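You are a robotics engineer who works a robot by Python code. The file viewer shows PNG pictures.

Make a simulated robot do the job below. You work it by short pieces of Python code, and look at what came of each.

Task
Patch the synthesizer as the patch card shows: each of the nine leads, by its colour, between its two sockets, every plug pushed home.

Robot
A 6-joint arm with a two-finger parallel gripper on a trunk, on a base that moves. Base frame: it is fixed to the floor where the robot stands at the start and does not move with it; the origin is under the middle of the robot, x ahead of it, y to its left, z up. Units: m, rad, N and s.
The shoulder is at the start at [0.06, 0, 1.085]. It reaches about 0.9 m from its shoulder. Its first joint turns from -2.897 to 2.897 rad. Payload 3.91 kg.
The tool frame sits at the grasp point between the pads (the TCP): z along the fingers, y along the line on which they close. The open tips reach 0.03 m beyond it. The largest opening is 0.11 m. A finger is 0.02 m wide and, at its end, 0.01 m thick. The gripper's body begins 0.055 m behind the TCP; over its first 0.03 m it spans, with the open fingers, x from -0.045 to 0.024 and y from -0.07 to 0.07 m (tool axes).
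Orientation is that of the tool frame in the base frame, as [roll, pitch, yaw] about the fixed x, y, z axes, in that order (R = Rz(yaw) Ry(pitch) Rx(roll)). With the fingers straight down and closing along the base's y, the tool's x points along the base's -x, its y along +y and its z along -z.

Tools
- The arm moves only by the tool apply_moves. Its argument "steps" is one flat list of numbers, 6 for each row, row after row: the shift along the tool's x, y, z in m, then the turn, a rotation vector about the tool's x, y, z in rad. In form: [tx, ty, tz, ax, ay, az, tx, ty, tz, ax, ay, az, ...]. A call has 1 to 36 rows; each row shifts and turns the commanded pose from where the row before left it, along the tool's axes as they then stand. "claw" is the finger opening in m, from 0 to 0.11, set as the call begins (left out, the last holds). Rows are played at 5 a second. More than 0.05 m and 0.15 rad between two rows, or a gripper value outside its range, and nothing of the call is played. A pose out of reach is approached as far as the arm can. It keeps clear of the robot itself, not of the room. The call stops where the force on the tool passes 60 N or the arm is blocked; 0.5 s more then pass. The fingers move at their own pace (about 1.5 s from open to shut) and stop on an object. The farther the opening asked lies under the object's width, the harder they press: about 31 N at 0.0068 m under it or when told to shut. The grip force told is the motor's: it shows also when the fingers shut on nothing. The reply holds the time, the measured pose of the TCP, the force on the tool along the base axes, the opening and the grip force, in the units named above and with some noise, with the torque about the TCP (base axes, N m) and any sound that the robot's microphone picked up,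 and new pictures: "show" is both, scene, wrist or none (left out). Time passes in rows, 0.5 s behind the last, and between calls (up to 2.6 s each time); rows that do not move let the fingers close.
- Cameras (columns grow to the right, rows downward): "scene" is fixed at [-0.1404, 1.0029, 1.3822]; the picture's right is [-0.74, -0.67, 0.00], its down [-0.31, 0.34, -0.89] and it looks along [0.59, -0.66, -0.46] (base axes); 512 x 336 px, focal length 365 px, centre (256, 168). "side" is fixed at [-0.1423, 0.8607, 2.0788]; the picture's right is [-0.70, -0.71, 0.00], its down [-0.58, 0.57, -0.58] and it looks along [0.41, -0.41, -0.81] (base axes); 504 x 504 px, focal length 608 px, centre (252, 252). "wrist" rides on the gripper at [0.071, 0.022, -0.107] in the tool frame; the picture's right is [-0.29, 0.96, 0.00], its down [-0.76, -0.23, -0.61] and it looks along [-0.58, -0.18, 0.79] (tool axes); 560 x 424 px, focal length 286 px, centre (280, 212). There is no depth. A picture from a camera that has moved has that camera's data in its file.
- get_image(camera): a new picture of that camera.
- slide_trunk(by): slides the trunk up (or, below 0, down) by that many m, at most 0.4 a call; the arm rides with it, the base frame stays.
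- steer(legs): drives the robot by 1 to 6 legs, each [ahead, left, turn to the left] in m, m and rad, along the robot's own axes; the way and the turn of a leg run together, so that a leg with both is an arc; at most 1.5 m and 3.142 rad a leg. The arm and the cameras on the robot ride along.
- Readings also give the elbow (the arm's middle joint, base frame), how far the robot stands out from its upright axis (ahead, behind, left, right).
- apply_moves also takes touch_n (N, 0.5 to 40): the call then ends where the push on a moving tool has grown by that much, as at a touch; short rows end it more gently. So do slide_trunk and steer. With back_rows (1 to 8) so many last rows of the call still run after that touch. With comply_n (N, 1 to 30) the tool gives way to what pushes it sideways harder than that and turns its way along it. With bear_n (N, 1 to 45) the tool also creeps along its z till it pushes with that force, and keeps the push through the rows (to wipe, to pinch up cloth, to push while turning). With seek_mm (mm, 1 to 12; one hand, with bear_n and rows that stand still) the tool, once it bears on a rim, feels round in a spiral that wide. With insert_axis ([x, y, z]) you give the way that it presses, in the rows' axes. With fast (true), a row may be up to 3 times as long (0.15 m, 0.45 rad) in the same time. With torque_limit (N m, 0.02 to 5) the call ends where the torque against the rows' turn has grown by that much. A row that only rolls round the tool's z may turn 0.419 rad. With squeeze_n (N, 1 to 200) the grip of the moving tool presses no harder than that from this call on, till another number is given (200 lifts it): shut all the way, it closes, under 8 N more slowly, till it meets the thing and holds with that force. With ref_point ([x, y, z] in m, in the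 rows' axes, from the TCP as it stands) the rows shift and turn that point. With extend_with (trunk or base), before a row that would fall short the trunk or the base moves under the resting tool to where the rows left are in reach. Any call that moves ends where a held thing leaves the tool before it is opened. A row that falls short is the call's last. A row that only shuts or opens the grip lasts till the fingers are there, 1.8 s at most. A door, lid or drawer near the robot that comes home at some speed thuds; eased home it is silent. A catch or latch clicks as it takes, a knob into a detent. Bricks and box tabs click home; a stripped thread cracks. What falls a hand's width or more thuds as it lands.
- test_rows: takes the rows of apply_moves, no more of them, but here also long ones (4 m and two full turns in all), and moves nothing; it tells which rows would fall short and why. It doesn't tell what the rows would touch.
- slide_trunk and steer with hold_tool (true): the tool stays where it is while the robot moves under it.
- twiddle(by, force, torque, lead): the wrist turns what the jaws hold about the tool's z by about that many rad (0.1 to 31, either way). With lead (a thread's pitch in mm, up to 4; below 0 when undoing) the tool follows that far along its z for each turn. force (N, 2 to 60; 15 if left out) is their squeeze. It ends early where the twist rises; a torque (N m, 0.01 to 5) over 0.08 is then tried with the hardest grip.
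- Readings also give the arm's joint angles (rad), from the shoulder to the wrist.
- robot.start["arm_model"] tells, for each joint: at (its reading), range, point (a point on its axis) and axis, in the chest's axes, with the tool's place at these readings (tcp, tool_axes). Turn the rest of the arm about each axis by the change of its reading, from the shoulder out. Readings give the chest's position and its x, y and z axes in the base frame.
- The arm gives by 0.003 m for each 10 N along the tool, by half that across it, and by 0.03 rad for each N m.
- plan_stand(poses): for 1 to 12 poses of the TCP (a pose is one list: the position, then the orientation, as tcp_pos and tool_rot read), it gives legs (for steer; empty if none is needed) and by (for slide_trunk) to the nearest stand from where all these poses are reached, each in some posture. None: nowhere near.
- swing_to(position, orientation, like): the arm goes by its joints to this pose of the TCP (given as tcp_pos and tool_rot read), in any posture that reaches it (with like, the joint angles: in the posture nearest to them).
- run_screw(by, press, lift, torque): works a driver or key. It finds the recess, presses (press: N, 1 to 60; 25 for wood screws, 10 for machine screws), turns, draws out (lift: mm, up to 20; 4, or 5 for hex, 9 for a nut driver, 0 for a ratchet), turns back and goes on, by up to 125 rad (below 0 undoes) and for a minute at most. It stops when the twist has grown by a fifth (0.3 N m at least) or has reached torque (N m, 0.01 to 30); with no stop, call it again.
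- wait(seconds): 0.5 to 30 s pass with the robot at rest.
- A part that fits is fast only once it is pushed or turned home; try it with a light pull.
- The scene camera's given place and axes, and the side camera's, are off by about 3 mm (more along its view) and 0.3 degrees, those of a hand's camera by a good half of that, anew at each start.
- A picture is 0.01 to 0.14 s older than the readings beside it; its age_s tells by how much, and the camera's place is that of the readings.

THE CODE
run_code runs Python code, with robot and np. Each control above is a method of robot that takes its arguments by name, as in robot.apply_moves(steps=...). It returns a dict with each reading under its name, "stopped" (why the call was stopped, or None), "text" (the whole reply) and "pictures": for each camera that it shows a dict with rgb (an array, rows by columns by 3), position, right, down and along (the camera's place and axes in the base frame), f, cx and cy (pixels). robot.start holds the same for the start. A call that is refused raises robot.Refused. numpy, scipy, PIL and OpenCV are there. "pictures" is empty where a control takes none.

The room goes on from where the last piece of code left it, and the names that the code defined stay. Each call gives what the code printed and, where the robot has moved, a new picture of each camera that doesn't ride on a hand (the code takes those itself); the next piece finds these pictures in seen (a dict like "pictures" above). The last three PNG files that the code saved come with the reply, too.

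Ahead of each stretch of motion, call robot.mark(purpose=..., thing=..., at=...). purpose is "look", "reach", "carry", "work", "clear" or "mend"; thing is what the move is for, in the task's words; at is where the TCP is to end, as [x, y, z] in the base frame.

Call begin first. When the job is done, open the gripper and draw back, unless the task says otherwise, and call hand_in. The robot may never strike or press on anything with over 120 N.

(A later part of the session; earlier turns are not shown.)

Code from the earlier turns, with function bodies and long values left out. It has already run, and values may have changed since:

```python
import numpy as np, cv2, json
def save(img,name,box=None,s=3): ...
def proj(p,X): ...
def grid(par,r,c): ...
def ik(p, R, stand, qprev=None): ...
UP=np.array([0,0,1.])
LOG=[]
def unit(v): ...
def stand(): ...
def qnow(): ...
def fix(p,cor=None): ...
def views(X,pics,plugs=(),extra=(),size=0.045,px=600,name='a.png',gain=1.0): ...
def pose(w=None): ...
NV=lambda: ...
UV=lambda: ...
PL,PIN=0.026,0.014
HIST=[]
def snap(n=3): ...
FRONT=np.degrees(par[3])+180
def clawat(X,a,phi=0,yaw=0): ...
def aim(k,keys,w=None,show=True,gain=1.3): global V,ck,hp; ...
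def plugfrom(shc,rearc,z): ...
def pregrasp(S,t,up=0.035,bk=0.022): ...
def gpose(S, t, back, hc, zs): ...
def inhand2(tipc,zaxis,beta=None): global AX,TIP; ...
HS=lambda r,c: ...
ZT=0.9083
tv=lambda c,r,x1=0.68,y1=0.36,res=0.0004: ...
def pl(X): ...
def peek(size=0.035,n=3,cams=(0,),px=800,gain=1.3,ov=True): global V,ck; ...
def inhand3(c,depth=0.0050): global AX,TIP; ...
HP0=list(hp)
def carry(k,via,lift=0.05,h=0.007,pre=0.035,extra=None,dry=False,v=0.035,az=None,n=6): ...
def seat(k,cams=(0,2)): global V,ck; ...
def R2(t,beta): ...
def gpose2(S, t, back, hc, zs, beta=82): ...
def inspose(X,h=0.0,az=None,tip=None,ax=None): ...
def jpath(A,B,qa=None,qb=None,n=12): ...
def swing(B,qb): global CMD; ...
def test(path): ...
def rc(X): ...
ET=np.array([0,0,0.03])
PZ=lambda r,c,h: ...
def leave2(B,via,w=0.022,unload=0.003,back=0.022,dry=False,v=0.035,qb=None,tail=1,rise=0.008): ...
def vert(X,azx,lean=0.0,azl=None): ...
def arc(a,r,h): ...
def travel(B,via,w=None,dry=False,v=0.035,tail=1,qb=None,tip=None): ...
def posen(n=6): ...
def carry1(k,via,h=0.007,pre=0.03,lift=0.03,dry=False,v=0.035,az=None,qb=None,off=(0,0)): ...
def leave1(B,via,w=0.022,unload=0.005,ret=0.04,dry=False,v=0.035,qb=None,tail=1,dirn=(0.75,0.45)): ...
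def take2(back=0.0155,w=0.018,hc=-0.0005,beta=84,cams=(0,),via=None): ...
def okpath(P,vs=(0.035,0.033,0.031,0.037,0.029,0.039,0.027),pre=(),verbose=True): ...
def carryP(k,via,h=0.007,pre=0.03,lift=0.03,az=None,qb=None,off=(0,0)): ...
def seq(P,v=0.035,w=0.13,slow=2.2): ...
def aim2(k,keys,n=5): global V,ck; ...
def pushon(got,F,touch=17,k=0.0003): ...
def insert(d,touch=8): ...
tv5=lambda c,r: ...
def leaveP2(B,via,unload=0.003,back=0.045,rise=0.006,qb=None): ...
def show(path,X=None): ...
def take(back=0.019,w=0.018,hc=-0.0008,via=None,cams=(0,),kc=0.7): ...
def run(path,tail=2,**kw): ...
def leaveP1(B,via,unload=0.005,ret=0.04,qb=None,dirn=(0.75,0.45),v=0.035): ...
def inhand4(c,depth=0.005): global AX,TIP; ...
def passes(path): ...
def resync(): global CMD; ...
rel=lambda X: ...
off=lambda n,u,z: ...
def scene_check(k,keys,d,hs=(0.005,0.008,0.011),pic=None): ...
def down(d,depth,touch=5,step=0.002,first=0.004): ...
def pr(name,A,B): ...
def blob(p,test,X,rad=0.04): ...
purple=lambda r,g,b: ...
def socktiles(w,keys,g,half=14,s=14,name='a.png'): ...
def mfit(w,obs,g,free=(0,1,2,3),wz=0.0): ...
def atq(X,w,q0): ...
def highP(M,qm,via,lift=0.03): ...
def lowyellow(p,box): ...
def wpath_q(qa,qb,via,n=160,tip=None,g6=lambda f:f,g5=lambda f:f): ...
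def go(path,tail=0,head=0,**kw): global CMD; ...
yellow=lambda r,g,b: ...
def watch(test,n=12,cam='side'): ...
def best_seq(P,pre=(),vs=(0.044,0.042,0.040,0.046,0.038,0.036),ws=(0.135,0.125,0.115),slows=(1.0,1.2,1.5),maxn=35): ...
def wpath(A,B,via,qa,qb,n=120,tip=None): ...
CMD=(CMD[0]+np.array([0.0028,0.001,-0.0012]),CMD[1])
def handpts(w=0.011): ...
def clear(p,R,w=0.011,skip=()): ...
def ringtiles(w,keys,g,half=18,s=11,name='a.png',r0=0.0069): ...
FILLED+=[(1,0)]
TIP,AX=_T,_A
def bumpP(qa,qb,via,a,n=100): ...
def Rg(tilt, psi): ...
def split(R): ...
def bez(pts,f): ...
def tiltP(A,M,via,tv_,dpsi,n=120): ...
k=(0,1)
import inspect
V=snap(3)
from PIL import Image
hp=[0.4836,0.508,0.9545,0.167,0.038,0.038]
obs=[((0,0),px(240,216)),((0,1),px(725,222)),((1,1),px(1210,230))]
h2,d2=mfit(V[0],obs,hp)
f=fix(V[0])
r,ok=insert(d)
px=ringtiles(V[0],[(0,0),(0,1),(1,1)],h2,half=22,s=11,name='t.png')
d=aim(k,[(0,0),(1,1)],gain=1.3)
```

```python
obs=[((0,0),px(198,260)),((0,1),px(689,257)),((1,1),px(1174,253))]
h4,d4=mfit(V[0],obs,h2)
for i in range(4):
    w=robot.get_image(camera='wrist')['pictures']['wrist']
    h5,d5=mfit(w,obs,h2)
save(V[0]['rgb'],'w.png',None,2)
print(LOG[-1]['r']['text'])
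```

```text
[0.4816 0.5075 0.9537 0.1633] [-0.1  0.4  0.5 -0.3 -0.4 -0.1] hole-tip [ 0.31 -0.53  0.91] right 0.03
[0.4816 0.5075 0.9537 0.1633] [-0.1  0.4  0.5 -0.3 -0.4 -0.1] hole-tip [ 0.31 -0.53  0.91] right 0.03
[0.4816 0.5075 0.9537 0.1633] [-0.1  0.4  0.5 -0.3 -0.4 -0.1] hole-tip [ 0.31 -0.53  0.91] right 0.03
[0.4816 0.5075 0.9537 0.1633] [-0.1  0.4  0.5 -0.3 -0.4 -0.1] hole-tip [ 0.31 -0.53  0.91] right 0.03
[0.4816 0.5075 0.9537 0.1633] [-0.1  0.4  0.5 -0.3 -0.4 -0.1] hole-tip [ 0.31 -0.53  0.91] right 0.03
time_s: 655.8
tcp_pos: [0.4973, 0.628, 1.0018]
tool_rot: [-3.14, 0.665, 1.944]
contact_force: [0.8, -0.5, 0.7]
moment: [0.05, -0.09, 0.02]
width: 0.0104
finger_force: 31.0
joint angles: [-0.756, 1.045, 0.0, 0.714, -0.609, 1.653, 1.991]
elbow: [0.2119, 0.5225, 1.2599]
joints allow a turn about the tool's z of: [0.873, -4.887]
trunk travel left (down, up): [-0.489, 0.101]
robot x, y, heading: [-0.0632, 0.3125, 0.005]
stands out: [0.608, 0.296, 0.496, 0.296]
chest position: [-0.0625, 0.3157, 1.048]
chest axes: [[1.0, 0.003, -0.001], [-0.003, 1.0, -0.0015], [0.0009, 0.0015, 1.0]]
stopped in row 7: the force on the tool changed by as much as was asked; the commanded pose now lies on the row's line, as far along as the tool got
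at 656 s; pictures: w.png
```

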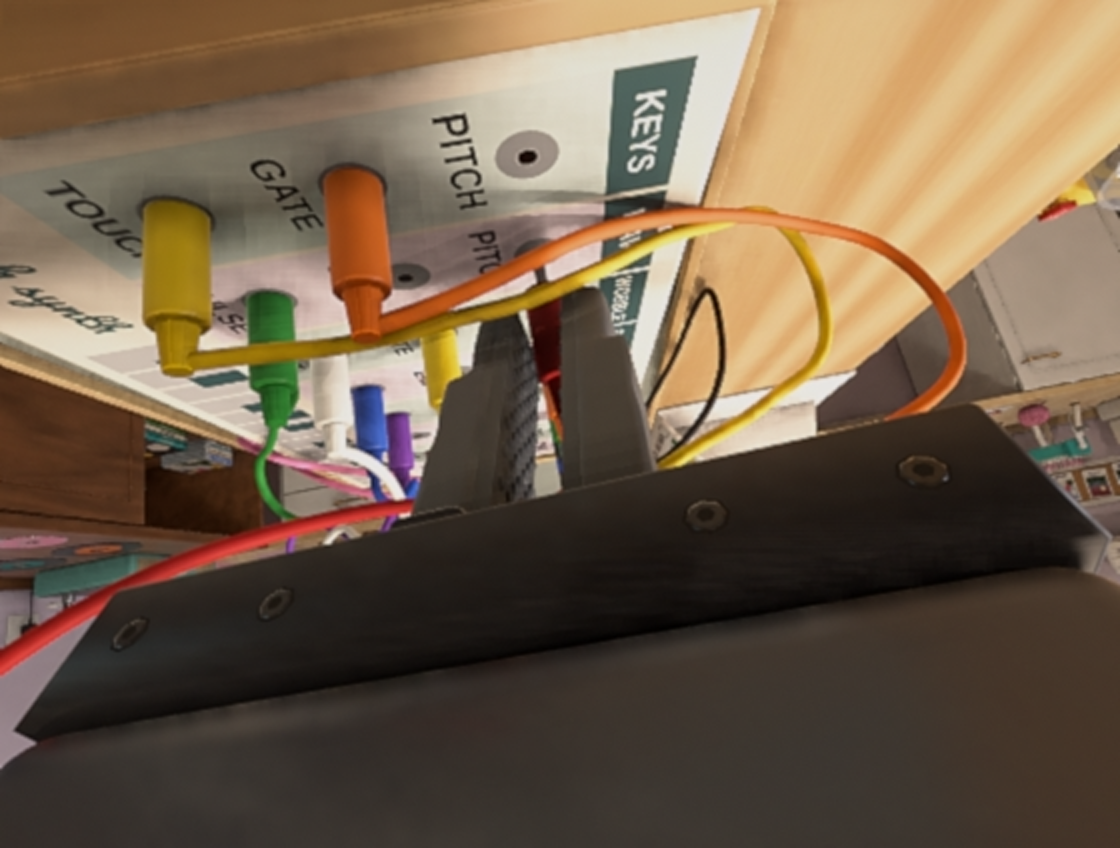

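```python
print(len(HIST))
ims=[]
for v in HIST[-3:]:
    w=v[0]; f=fix(w); p_,R_=pose(w)
    uv=proj(f,p_+R_@TIP); us=proj(f,p_+R_@(TIP-AX*PIN)); print(uv,us)
    x0,y0=245,112; s=8
    im=np.array(Image.fromarray(w['rgb']).crop((x0,y0,x0+60,y0+110)).resize((60*s,110*s),Image.BICUBIC)).astype(float)
    im=np.clip(255*(im/255)**0.7,0,255).astype(np.uint8)
    for u in (uv,us): cv2.drawMarker(im,tuple(int(c) for c in ((u-[x0,y0])*s).round()),(0,255,0),cv2.MARKER_CROSS,12,1)
    ims.append(im)
Image.fromarray(np.hstack(ims)).save('t.png')
```

```text
166
[268.2275 125.2075] [272.617  147.2429]
[268.2275 125.2075] [272.617  147.2429]
[268.2275 125.2075] [272.617  147.2429]
at 656 s; pictures: t.png
```

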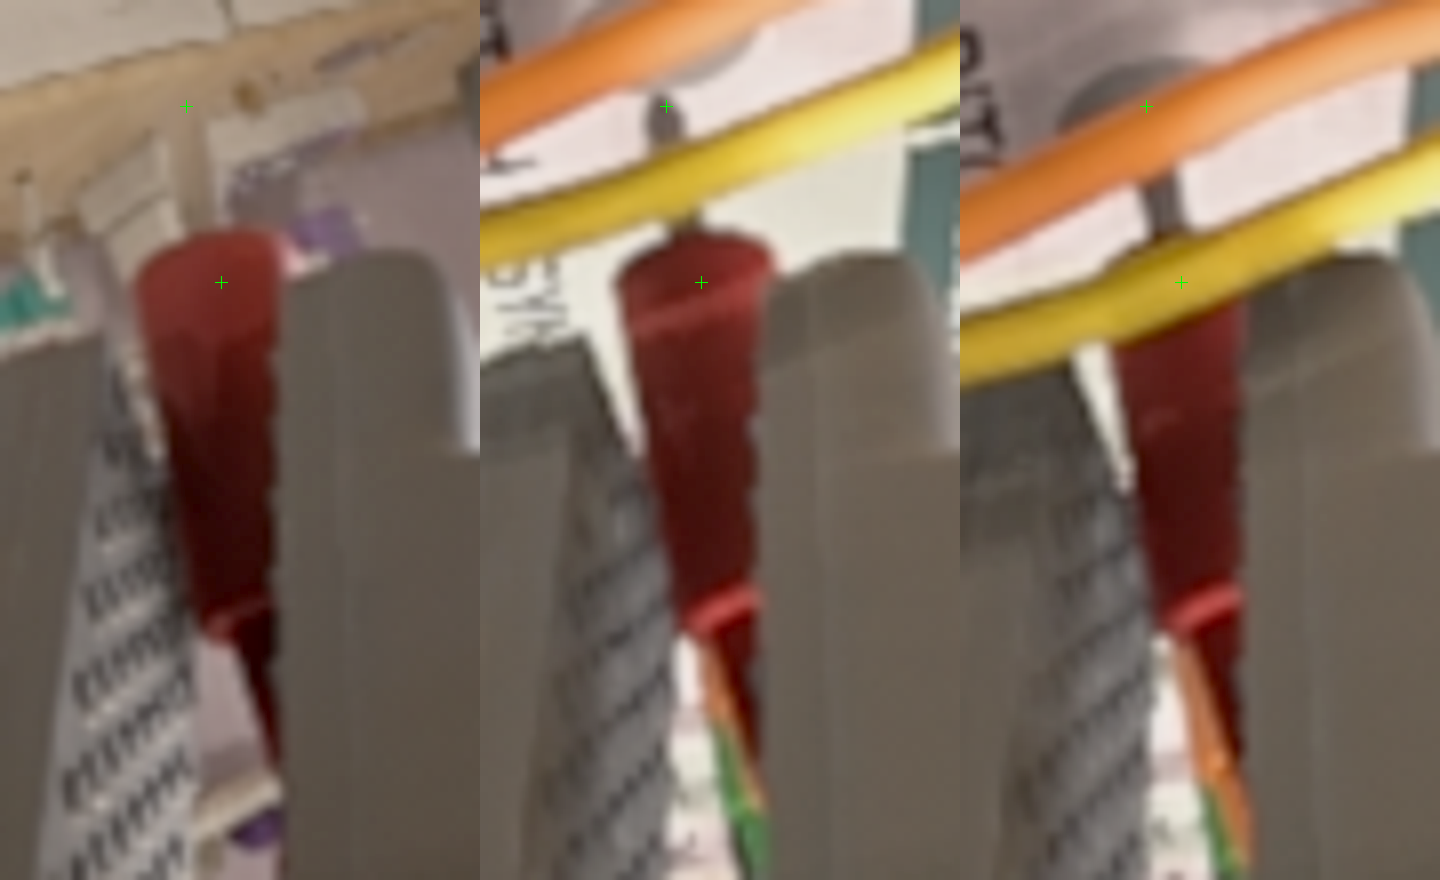

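```python
V=[V[0],V[1],V[2]]
inhand3((V[0],245+(657-480)/8,112+92/8)) if False else None
z0=pose()[0][2]; p0,R0=CMD; sh=-UV()*0.0009+NV()*0.0003
path=[CMD]+[(p0+sh-UP*z,R0) for z in (0.0,0.0015,0.003,0.005,0.007)]
r=go(path,touch_n=11); print('moved',(z0-pose()[0][2])*1000, r['tcp_pos'])
```

```text
rows 5 ok True qend [-0.76  1.05  0.72 -0.61  1.64  2.  ] min|q6| 1.64 maxstep [0. 0. 0. 0. 0. 0.]
t 657.5 tcp [0.4969, 0.6272, 0.9968] F [3.5, 1.4, 3.4] M [0.01, -0.16, 0.12] w 0.0104 ff 31.1 q [-0.756, 1.045, 0.0, 0.731, -0.611, 1.632, 2.004] stop None
  >> ["joints allow a turn about the tool's z of: [0.873, -4.887]"]
  err mm [1.1 1.3 1.4] rot [ 0.003 -0.005  0.003]
moved 5.583221020269868 [0.4969, 0.6272, 0.9968]
at 658 s; pictures: scene, side
```

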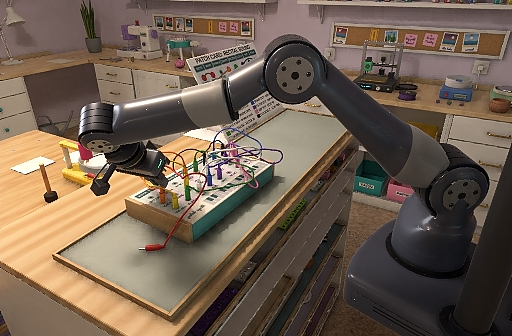

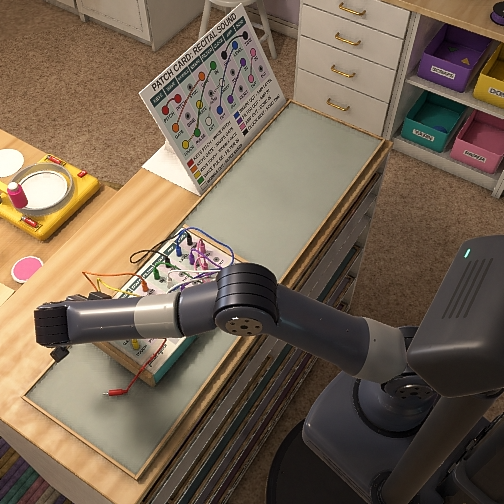

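```python
r,ok=pushon(0.0073,r['contact_force'],k=0.00025); print(ok,r['text'][-400:]); seat(k); save(V[0]['rgb'],'w.png',None,2)
```

```text
rows 7 ok True qend [-0.75  1.07  0.73 -0.61  1.62  2.01] min|q6| 1.62 maxstep [0.   0.01 0.01 0.   0.01 0.  ]
t 660.0 tcp [0.4965, 0.6288, 0.9903] F [0.4, -0.2, 12.3] M [-0.2, -0.07, 0.05] w 0.0101 ff 31.1 q [-0.757, 1.063, 0.0, 0.723, -0.614, 1.632, 2.011] stop None
  >> ["joints allow a turn about the tool's z of: [0.873, -4.887]", 'heard: snap']
  err mm [0.2 0.7 6.5] rot [-0.005 -0.005 -0.001]
depth 14.8
True .063, 0.0, 0.723, -0.614, 1.632, 2.011]
elbow: [0.2177, 0.5217, 1.2533]
joints allow a turn about the tool's z of: [0.873, -4.887]
trunk travel left (down, up): [-0.489, 0.101]
robot x, y, heading: [-0.0632, 0.3125, 0.005]
stands out: [0.608, 0.296, 0.497, 0.296]
chest position: [-0.0632, 0.3143, 1.0496]
chest axes: [[1.0, 0.003, -0.0003], [-0.003, 1.0, -0.0012], [0.0002, 0.0012, 1.0]]
heard: snap
at 661 s; pictures: scene, side, a.png, w.png
```

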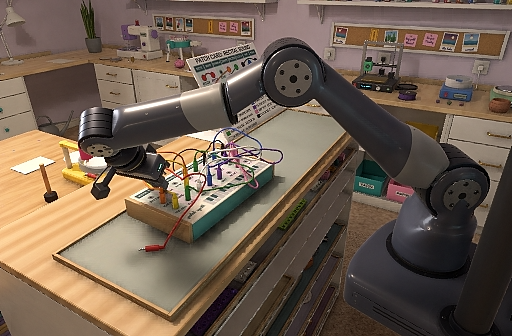

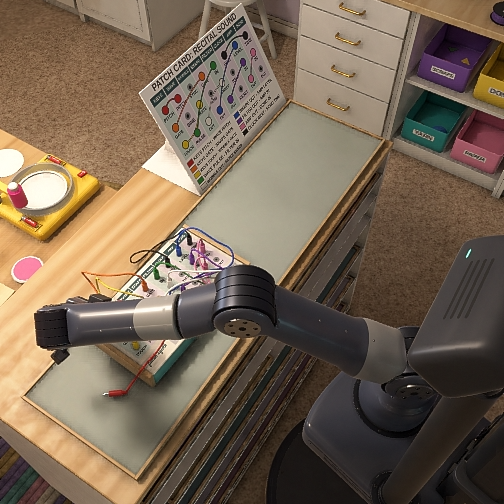

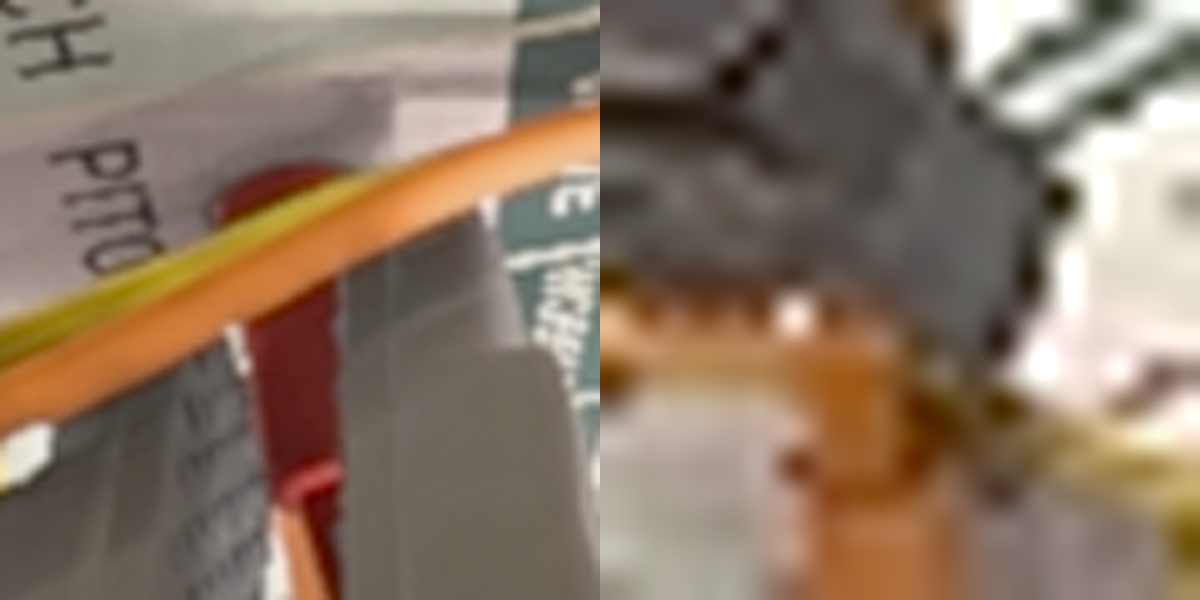

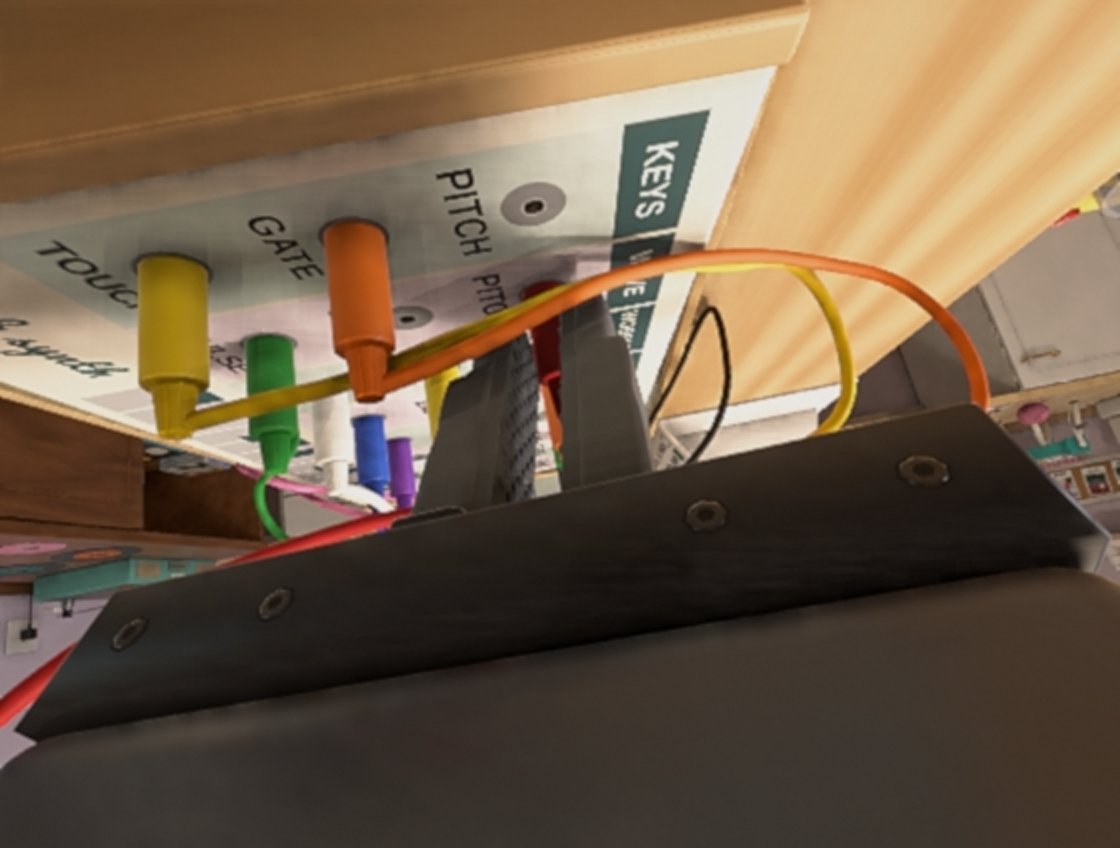

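```python
if (0,1) not in FILLED: FILLED.append((0,1))
ck=views(np.array([0.385,0.735,ZT+0.005]),V[1:],size=0.07,px=700,name='a.png',gain=1.0)
```

```text
at 661 s; pictures: a.png
```

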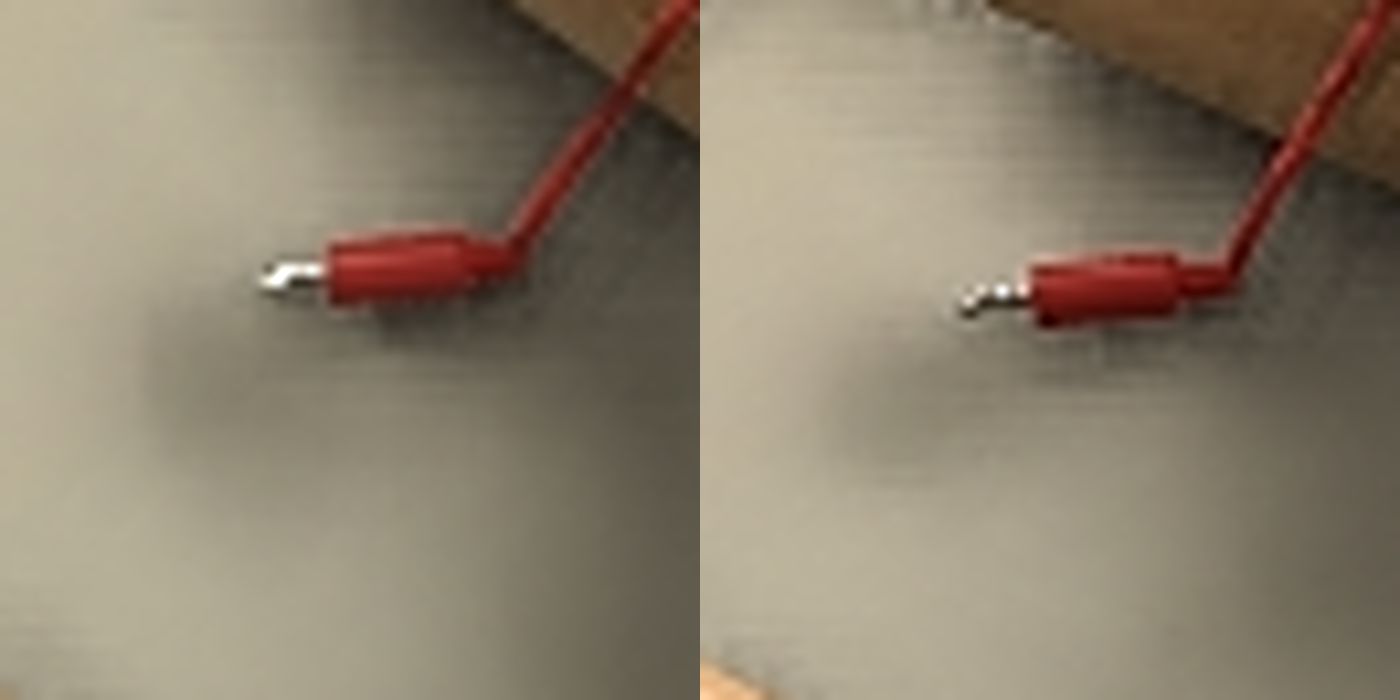

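```python
S,t=plugfrom(ck(328,276),ck(468,266),ZT+0.0052)
S2,t2=plugfrom(ck(1031,298),ck(1178,283),ZT+0.0052)
S=(S+S2)/2; t=unit(t+t2); ZS=ZT
B=gpose2(S,t,0.015,0.055,ZT,beta=84)
sols=ik(*B,stand()); print([np.round(q,2) for q in sols], np.round(qnow(),2))
print(ET, rc(S), FRONT)
e0=CMD[0]+CMD[1]@ET; print(e0, B[0]+B[1]@ET)
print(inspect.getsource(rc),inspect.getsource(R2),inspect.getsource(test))
```

```text
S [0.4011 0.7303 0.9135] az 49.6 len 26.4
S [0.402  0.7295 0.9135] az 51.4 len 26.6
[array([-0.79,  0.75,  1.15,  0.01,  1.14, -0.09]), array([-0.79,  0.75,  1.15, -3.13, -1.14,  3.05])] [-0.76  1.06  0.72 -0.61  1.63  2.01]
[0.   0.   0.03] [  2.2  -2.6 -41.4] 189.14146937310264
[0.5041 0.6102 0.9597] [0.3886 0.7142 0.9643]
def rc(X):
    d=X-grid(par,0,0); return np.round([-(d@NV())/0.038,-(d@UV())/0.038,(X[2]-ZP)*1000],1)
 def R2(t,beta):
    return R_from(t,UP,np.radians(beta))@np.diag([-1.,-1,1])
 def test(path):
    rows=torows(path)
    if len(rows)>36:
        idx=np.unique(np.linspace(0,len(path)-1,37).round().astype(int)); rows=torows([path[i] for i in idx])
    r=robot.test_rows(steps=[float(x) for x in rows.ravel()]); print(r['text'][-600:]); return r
at 661 s; pictures: none, as the robot has not moved
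```

```python
ck=views(np.array([0.45,0.63,0.99]),V[1:],size=0.13,px=750,name='a.png',gain=0.8)
for vias in ([(0.49,0.66,1.16),(0.40,0.73,1.10)],):
    path=leaveP1(B,vias,unload=0.006,qb=sols[0]); show(path); print([clear(p,R,0.019,skip=((0,1),)) for p,R in path[:8]])
```

```text
rows 23 ok True qend [-0.79  0.75  1.15  0.01  1.14 -0.09] min|q6| 1.14 maxstep [0.02 0.06 0.07 0.04 0.07 0.14]
[[ 1.06  1.07  1.06  0.99  0.88  0.8   0.75  0.71  0.68  0.68  0.7   0.74]
 [-0.61 -0.61 -0.61 -0.57 -0.5  -0.44 -0.37 -0.3  -0.23 -0.16 -0.08 -0.01]
 [ 1.63  1.63  1.67  1.71  1.64  1.57  1.51  1.44  1.37  1.3   1.23  1.15]
 [ 2.01  2.    1.99  1.83  1.6   1.38  1.16  0.94  0.71  0.47  0.22 -0.04]]
[[0.0, 1.0, 4.8], [0.0, 1.0, 10.8], [0.1, 0.8, 26.0], [0.2, 0.3, 78.8], [0.3, -0.1, 113.2], [0.6, -0.5, 133.7], [0.9, -0.9, 142.1], [1.2, -1.3, 139.3], [1.6, -1.7, 125.8], [2.0, -2.0, 101.5], [2.3, -2.2, 65.6], [2.6, -2.2, 19.8]]
body low [56, 62, 77, 133, 172, 196, 207, 206, 195, 174, 142, 100]
every row is in reach
[[0, 45, 0], [0, 48, 2], [3, 51, 5], [3, 51, 5], [18, 66, 11], [48, 96, 16], [71, 119, 35], [90, 138, 54]]
at 661 s; pictures: scene, side, a.png
```

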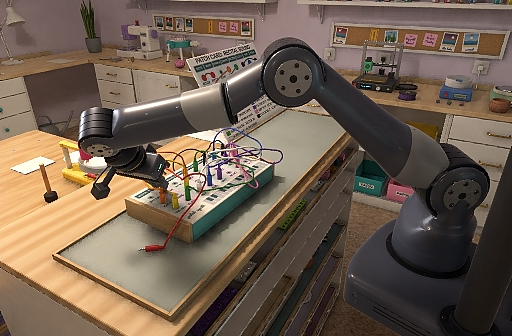

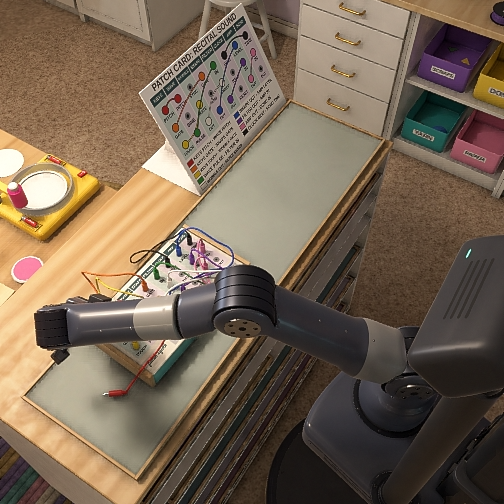

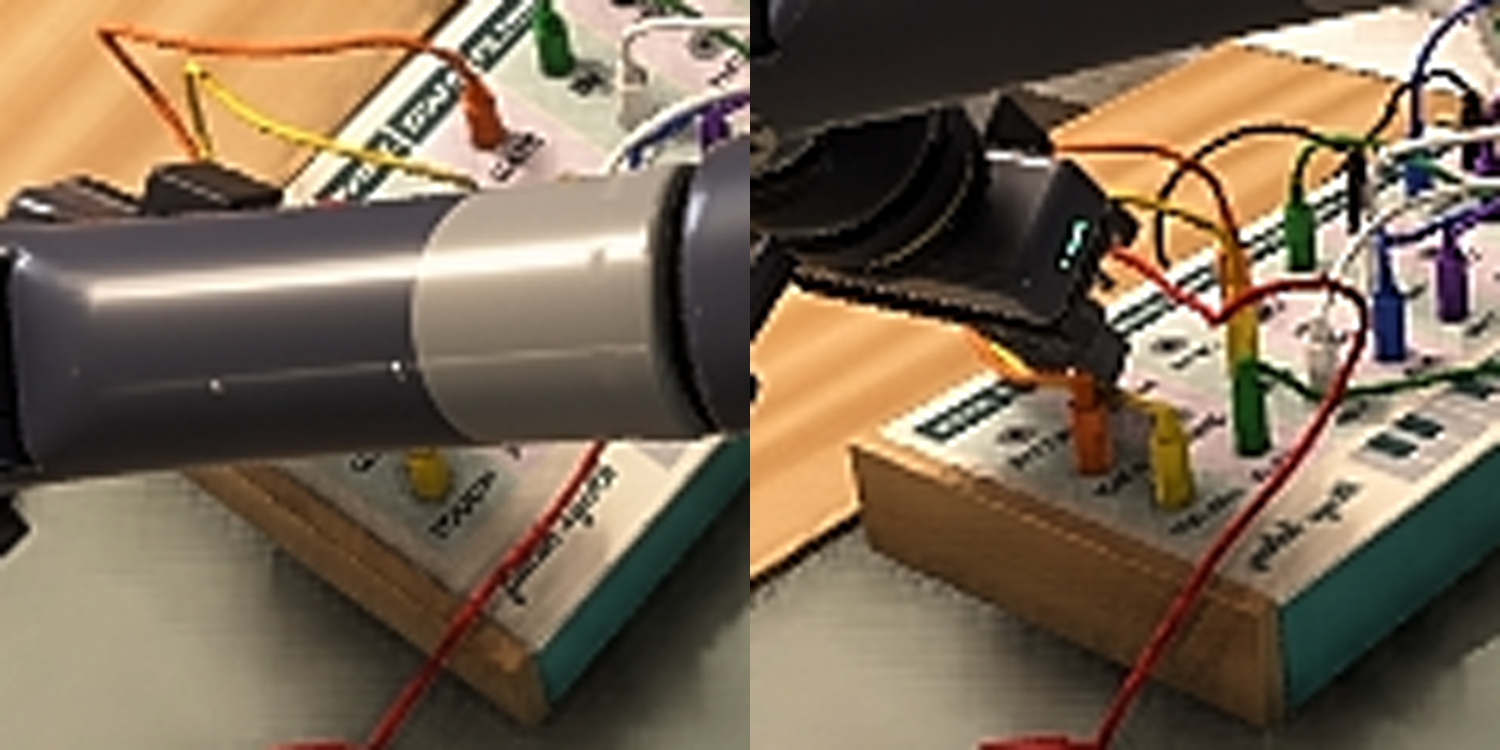

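```python
G=gpose2(S,t,0.016,-0.0005,ZT,beta=84); print('grasp clear',clear(*G,0.019))
path=leaveP1(B,[(0.49,0.66,1.12),(0.40,0.735,1.09)],unload=0.006,qb=sols[0]); show(path); print([clear(p,R,0.018,skip=((0,1),)) for p,R in path[2::2]])
assert clear(*G,0.019)[2]>8 and passes(path)
robot.mark(purpose='clear',thing='red lead, first plug',at=[float(x) for x in path[5][0]])
r=go(path[:6],claw=0.018) if False else None
robot.mark(purpose='reach',thing='red lead, second plug',at=[float(x) for x in B[0]])
r=run(path,claw=0.018)
peek(size=0.05,cams=(0,1,2),px=640)
```

```text
grasp clear [20, 0, 10]
rows 23 ok True qend [-0.79  0.75  1.15  0.01  1.14 -0.09] min|q6| 1.14 maxstep [0.02 0.05 0.07 0.04 0.07 0.14]
[[ 1.06  1.07  1.06  1.    0.91  0.84  0.78  0.74  0.71  0.7   0.71  0.74]
 [-0.61 -0.61 -0.61 -0.57 -0.5  -0.44 -0.37 -0.3  -0.23 -0.16 -0.09 -0.01]
 [ 1.63  1.63  1.67  1.71  1.64  1.57  1.51  1.44  1.38  1.3   1.23  1.15]
 [ 2.01  2.    1.99  1.83  1.61  1.39  1.17  0.94  0.72  0.48  0.22 -0.04]]
[[0.0, 1.0, 4.8], [0.0, 1.0, 10.8], [0.1, 0.8, 25.9], [0.2, 0.3, 71.9], [0.3, -0.1, 98.1], [0.6, -0.5, 114.4], [0.9, -0.9, 121.8], [1.2, -1.4, 120.6], [1.6, -1.8, 110.5], [2.0, -2.1, 91.0], [2.3, -2.3, 60.4], [2.6, -2.3, 19.1]]
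body low [56, 62, 77, 125, 155, 175, 185, 187, 180, 163, 137, 100]
every row is in reach
[[3, 51, 5], [18, 66, 12], [64, 112, 29], [90, 138, 55], [107, 155, 73], [116, 163, 84], [117, 162, 87], [109, 152, 83], [91, 134, 74], [64, 104, 65], [31, 64, 60]]
rows 23 ok True qend [-0.79  0.75  1.15  0.01  1.14 -0.09] min|q6| 1.14 maxstep [0.02 0.05 0.07 0.04 0.07 0.14]
t 665.8 tcp [0.3859, 0.7093, 0.9938] F [-0.3, 1.0, 0.5] M [0.01, -0.02, 0.01] w 0.0181 ff 0.1 q [-0.785, 0.747, 0.0, 1.157, 0.017, 1.134, -0.099] stop None
  >> ['mean force: [0.04, 0.31, -0.26]', "joints allow a turn about the tool's z of: [2.967, -2.793]"]
  err mm [-0.3  0.3 -0.3] rot [0.002 0.006 0.001]
corner [-10.4   0.6  56.7]
at 666 s; pictures: scene, side, a.png
```

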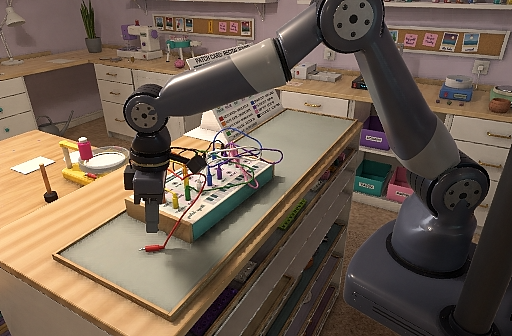

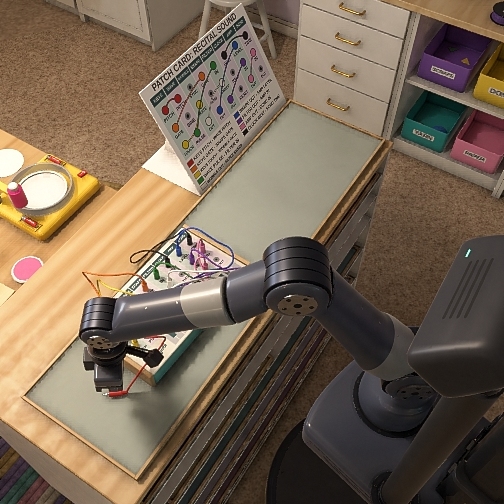

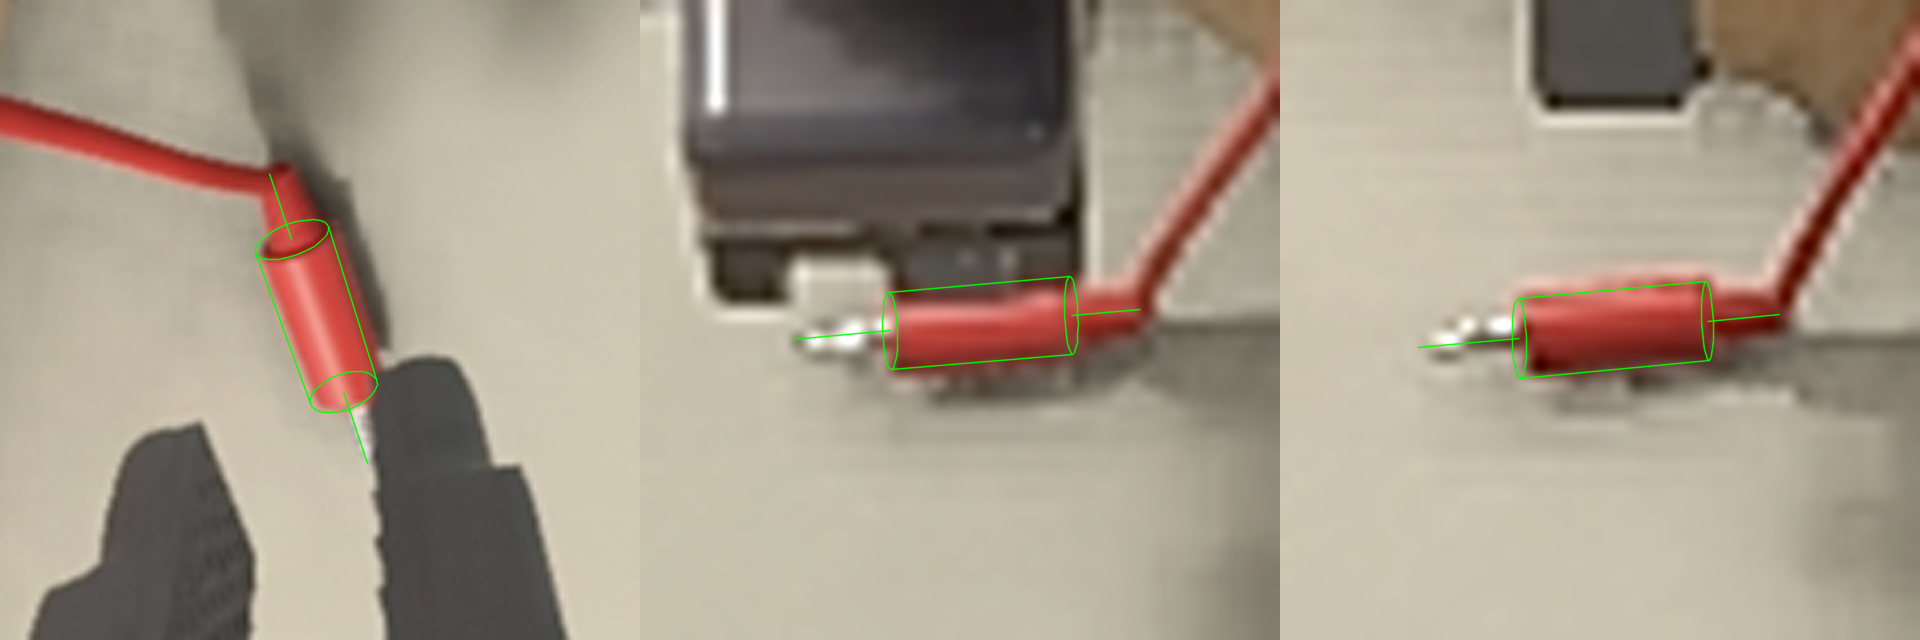

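```python
S1,t1=plugfrom(ck(347,391),ck(295,239),ZT+0.0052); print(np.round((S1-S)*1000,1))
S=S1; t=unit(t+2*t1)
G=gpose2(S,t,0.016,-0.0005,ZT,beta=84); print(clear(*G,0.018))
robot.mark(purpose='reach',thing='red lead, second plug',at=[float(x) for x in G[0]])
take2(back=0.016,w=0.018,via=[UP*0.02,UP*0.01],cams=(0,2))
```

```text
S [0.4012 0.7304 0.9135] az 50.8 len 26.0
[-0.4  0.5  0. ]
[21, 0, 10]
offset [-0.3  0.3 -0.3]
rows 7 ok True qend [-0.79  0.84  1.18  0.01  1.02 -0.1 ] min|q6| 1.02 maxstep [0.   0.02 0.01 0.01 0.02 0.  ]
t 667.5 tcp [0.3881, 0.7148, 0.939] F [1.0, 0.4, 1.3] M [-0.02, -0.04, -0.01] w 0.0183 ff 0.1 q [-0.789, 0.831, 0.0, 1.19, 0.017, 1.019, -0.105] stop None
  >> ["joints allow a turn about the tool's z of: [2.967, -2.793]"]
  err mm [-1.  -1.6  0.8] rot [-0.001  0.004  0.002]
t 668.3 tcp [0.3881, 0.715, 0.939] F [-0.3, -0.1, 3.0] M [-0.03, -0.02, 0.0] w 0.0108 ff 31.2 q [-0.791, 0.831, 0.0, 1.189, 0.016, 1.021, -0.101] stop None
  >> ['mean force: [0.81, -0.41, 2.01]', "joints allow a turn about the tool's z of: [2.967, -2.793]"]
corner [-7.4  0.8  2.5]
at 668 s; pictures: scene, side, a.png
```

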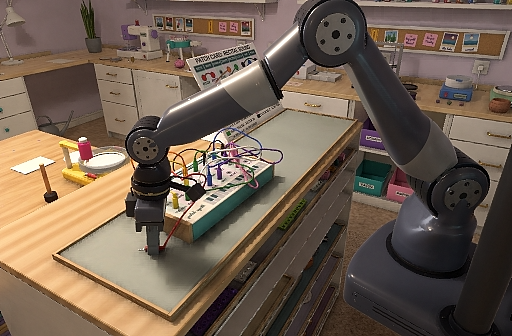

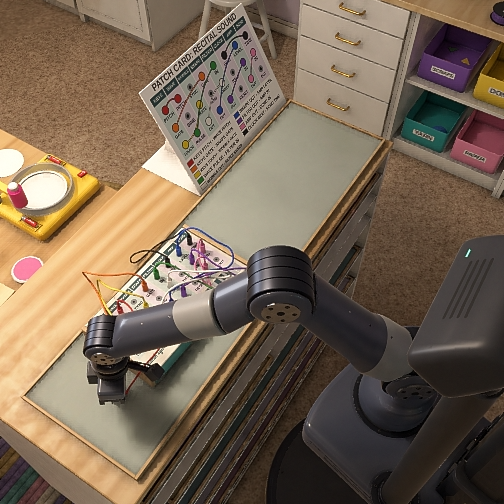

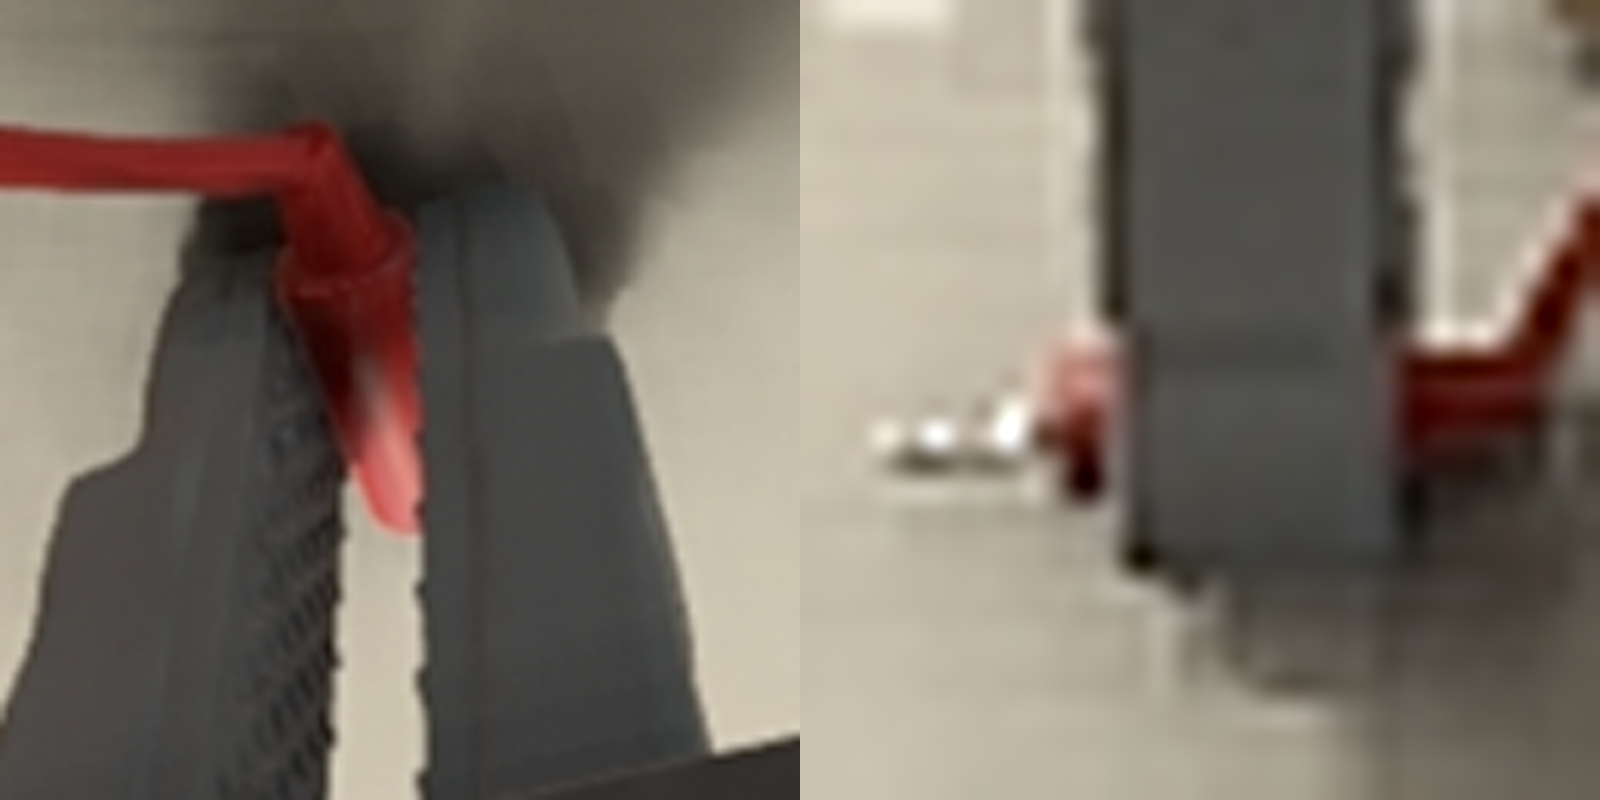

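```python
inhand4(ck(346,252),depth=0.0053); resync()
k=(0,0)
for da in (-60,-68,-75,-82,-90):
    az=FRONT+da; E=inspose(grid(HP0,*k),0.007,az=az); Es=inspose(grid(HP0,*k),-0.014,az=az)
    s=ik(*E,stand()); s2=ik(*Es,stand())
    print(da,None if s is None else np.round(s[0],2),None if s2 is None else np.round(s2[0],2),clear(*E),clear(*Es),clear(*Es,0.019), np.round(E[1][:,2],2))
```

```text
rear [10.1 -0.6 24.7] TIP [-28.7  -1.   28.6] beta -84.3 beyond low edge 18.5
resync [0.    0.005 0.003] [-2.  -1.3  1.3]
-60 [-0.96  1.25  0.8  -1.35  1.77 -1.06] [-0.96  1.28  0.79 -1.35  1.76 -1.03] [18, 44, 9] [0, 23, 9] [0, 23, 5] [ 0.63 -0.77 -0.1 ]
-68 [-0.94  1.34  0.6  -1.32  1.9  -1.14] [-0.94  1.38  0.59 -1.31  1.9  -1.11] [20, 44, 11] [2, 23, 11] [2, 23, 7] [ 0.51 -0.85 -0.1 ]
-75 [-0.92  1.44  0.38 -1.33  2.03 -1.24] [-0.92  1.48  0.36 -1.32  2.02 -1.21] [23, 44, 13] [2, 23, 13] [2, 23, 9] [ 0.41 -0.91 -0.1 ]
-82 [-0.9   1.63 -0.01 -1.42  2.17 -1.45] [-0.9   1.69 -0.08 -1.42  2.17 -1.45] [23, 44, 16] [2, 23, 15] [2, 23, 12] [ 0.29 -0.95 -0.1 ]
-90 None None [23, 44, 16] [2, 23, 16] [2, 23, 12] [ 0.16 -0.98 -0.1 ]
at 668 s; pictures: none, as the robot has not moved
```

```python
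az=FRONT-66; E=inspose(grid(HP0,*k),0.008,az=az); hz=unit(E[1][:,2]*[1,1,0])
B1=(E[0]-hz*0.02+UP*0.010,E[1]); qb=ik(*B1,stand())[0]; print(np.round(qb,2), grid(HP0,*k))
p0,R0=CMD; A=(p0+UP*0.02,R0); qa=ik(*A,stand(),qnow())
for via in ([(0.42,0.75,1.0),(0.46,0.71,0.99)],):
    P=[(p0+UP*0.02*f,R0) for f in np.linspace(0,1,5)[:-1]]+wpath(A,B1,via,qa,qb)+[(B1[0]+(E[0]-B1[0])*f,E[1]) for f in np.linspace(0,1,6)[1:]]
    path=seq(P,v=0.024); show(path,TIP); print([clear(p,R) for p,R in path])
```

```text
[-0.97  1.32  0.6  -1.33  1.9  -1.16] [0.4985 0.6449 0.954 ]
rows 20 ok True qend [-0.94  1.31  0.65 -1.33  1.87 -1.12] min|q6| 1.02 maxstep [0.02 0.06 0.04 0.09 0.05 0.07]
[[ 0.83  0.81  0.81  0.83  0.87  0.93  1.    1.08  1.19  1.31  1.31]
 [ 0.02 -0.03 -0.17 -0.33 -0.48 -0.64 -0.81 -0.97 -1.14 -1.31 -1.33]
 [ 1.02  1.09  1.19  1.28  1.38  1.48  1.58  1.68  1.78  1.89  1.87]
 [-0.1  -0.14 -0.25 -0.37 -0.49 -0.62 -0.75 -0.87 -1.01 -1.14 -1.12]]
[[2.0, -2.8, -40.9], [1.9, -2.8, -14.6], [1.8, -2.8, 2.7], [1.6, -2.7, 15.8], [1.4, -2.5, 24.6], [1.2, -2.2, 29.4], [0.9, -1.9, 30.5], [0.7, -1.5, 28.5], [0.5, -1.0, 24.1], [0.3, -0.5, 17.9], [0.0, 0.0, 7.1]]
body low [36, 61, 71, 75, 75, 73, 67, 53, 34, 11, 0]
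every row is in reach
[[24, 0, 10], [27, 11, 13], [28, 26, 31], [29, 35, 49], [27, 44, 62], [28, 51, 61], [32, 58, 59], [35, 64, 58], [35, 69, 54], [37, 73, 51], [40, 77, 47], [39, 80, 43], [38, 82, 38], [37, 84, 32], [37, 85, 28], [38, 85, 25], [37, 79, 21], [36, 69, 15], [35, 58, 12], [26, 49, 12], [20, 45, 10]]
at 668 s; pictures: scene, side
```

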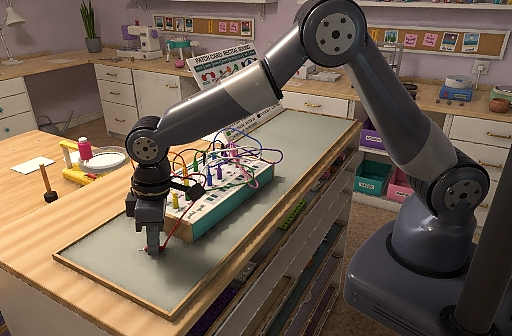

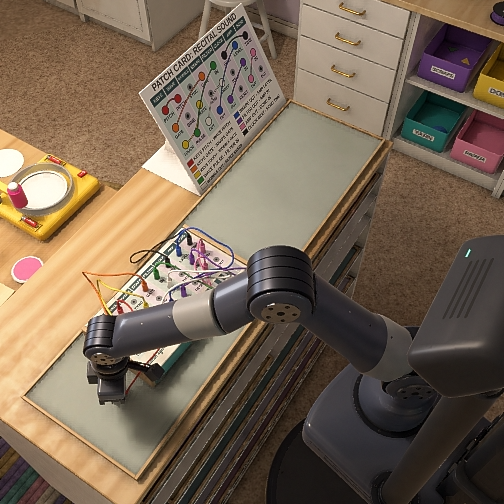

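```python
robot.mark(purpose='carry',thing='red lead, second plug to KEYS PITCH',at=[float(x) for x in E[0]])
r=run(path); V=snap(3)
hp=[0.4836,0.508,0.9545,0.167,0.038,0.038]
p_,R_=pose(V[0]); H=grid(hp,*k)
ck=views(H+UP*0.012,V,size=0.035,px=600,name='a.png',gain=1.0,plugs=[(p_+R_@(TIP-AX*0.0135),R_@AX)],extra=[([H,H+UP*0.002],(255,0,0))])
save(V[0]['rgb'],'w.png',None,2)
```

```text
rows 20 ok True qend [-0.94  1.31  0.65 -1.33  1.87 -1.12] min|q6| 1.02 maxstep [0.02 0.06 0.04 0.09 0.05 0.07]
t 672.8 tcp [0.4828, 0.6642, 0.9952] F [-0.8, 0.8, -1.3] M [-0.03, -0.03, 0.01] w 0.0108 ff 31.2 q [-0.942, 1.306, 0.0, 0.665, -1.325, 1.869, -1.115] stop None
  >> ['mean force: [0.13, 0.04, -0.18]', "joints allow a turn about the tool's z of: [4.014, -1.745]"]
  err mm [-0.4  0.   0.5] rot [-0.001  0.003 -0.003]
at 673 s; pictures: scene, side, a.png, w.png
```

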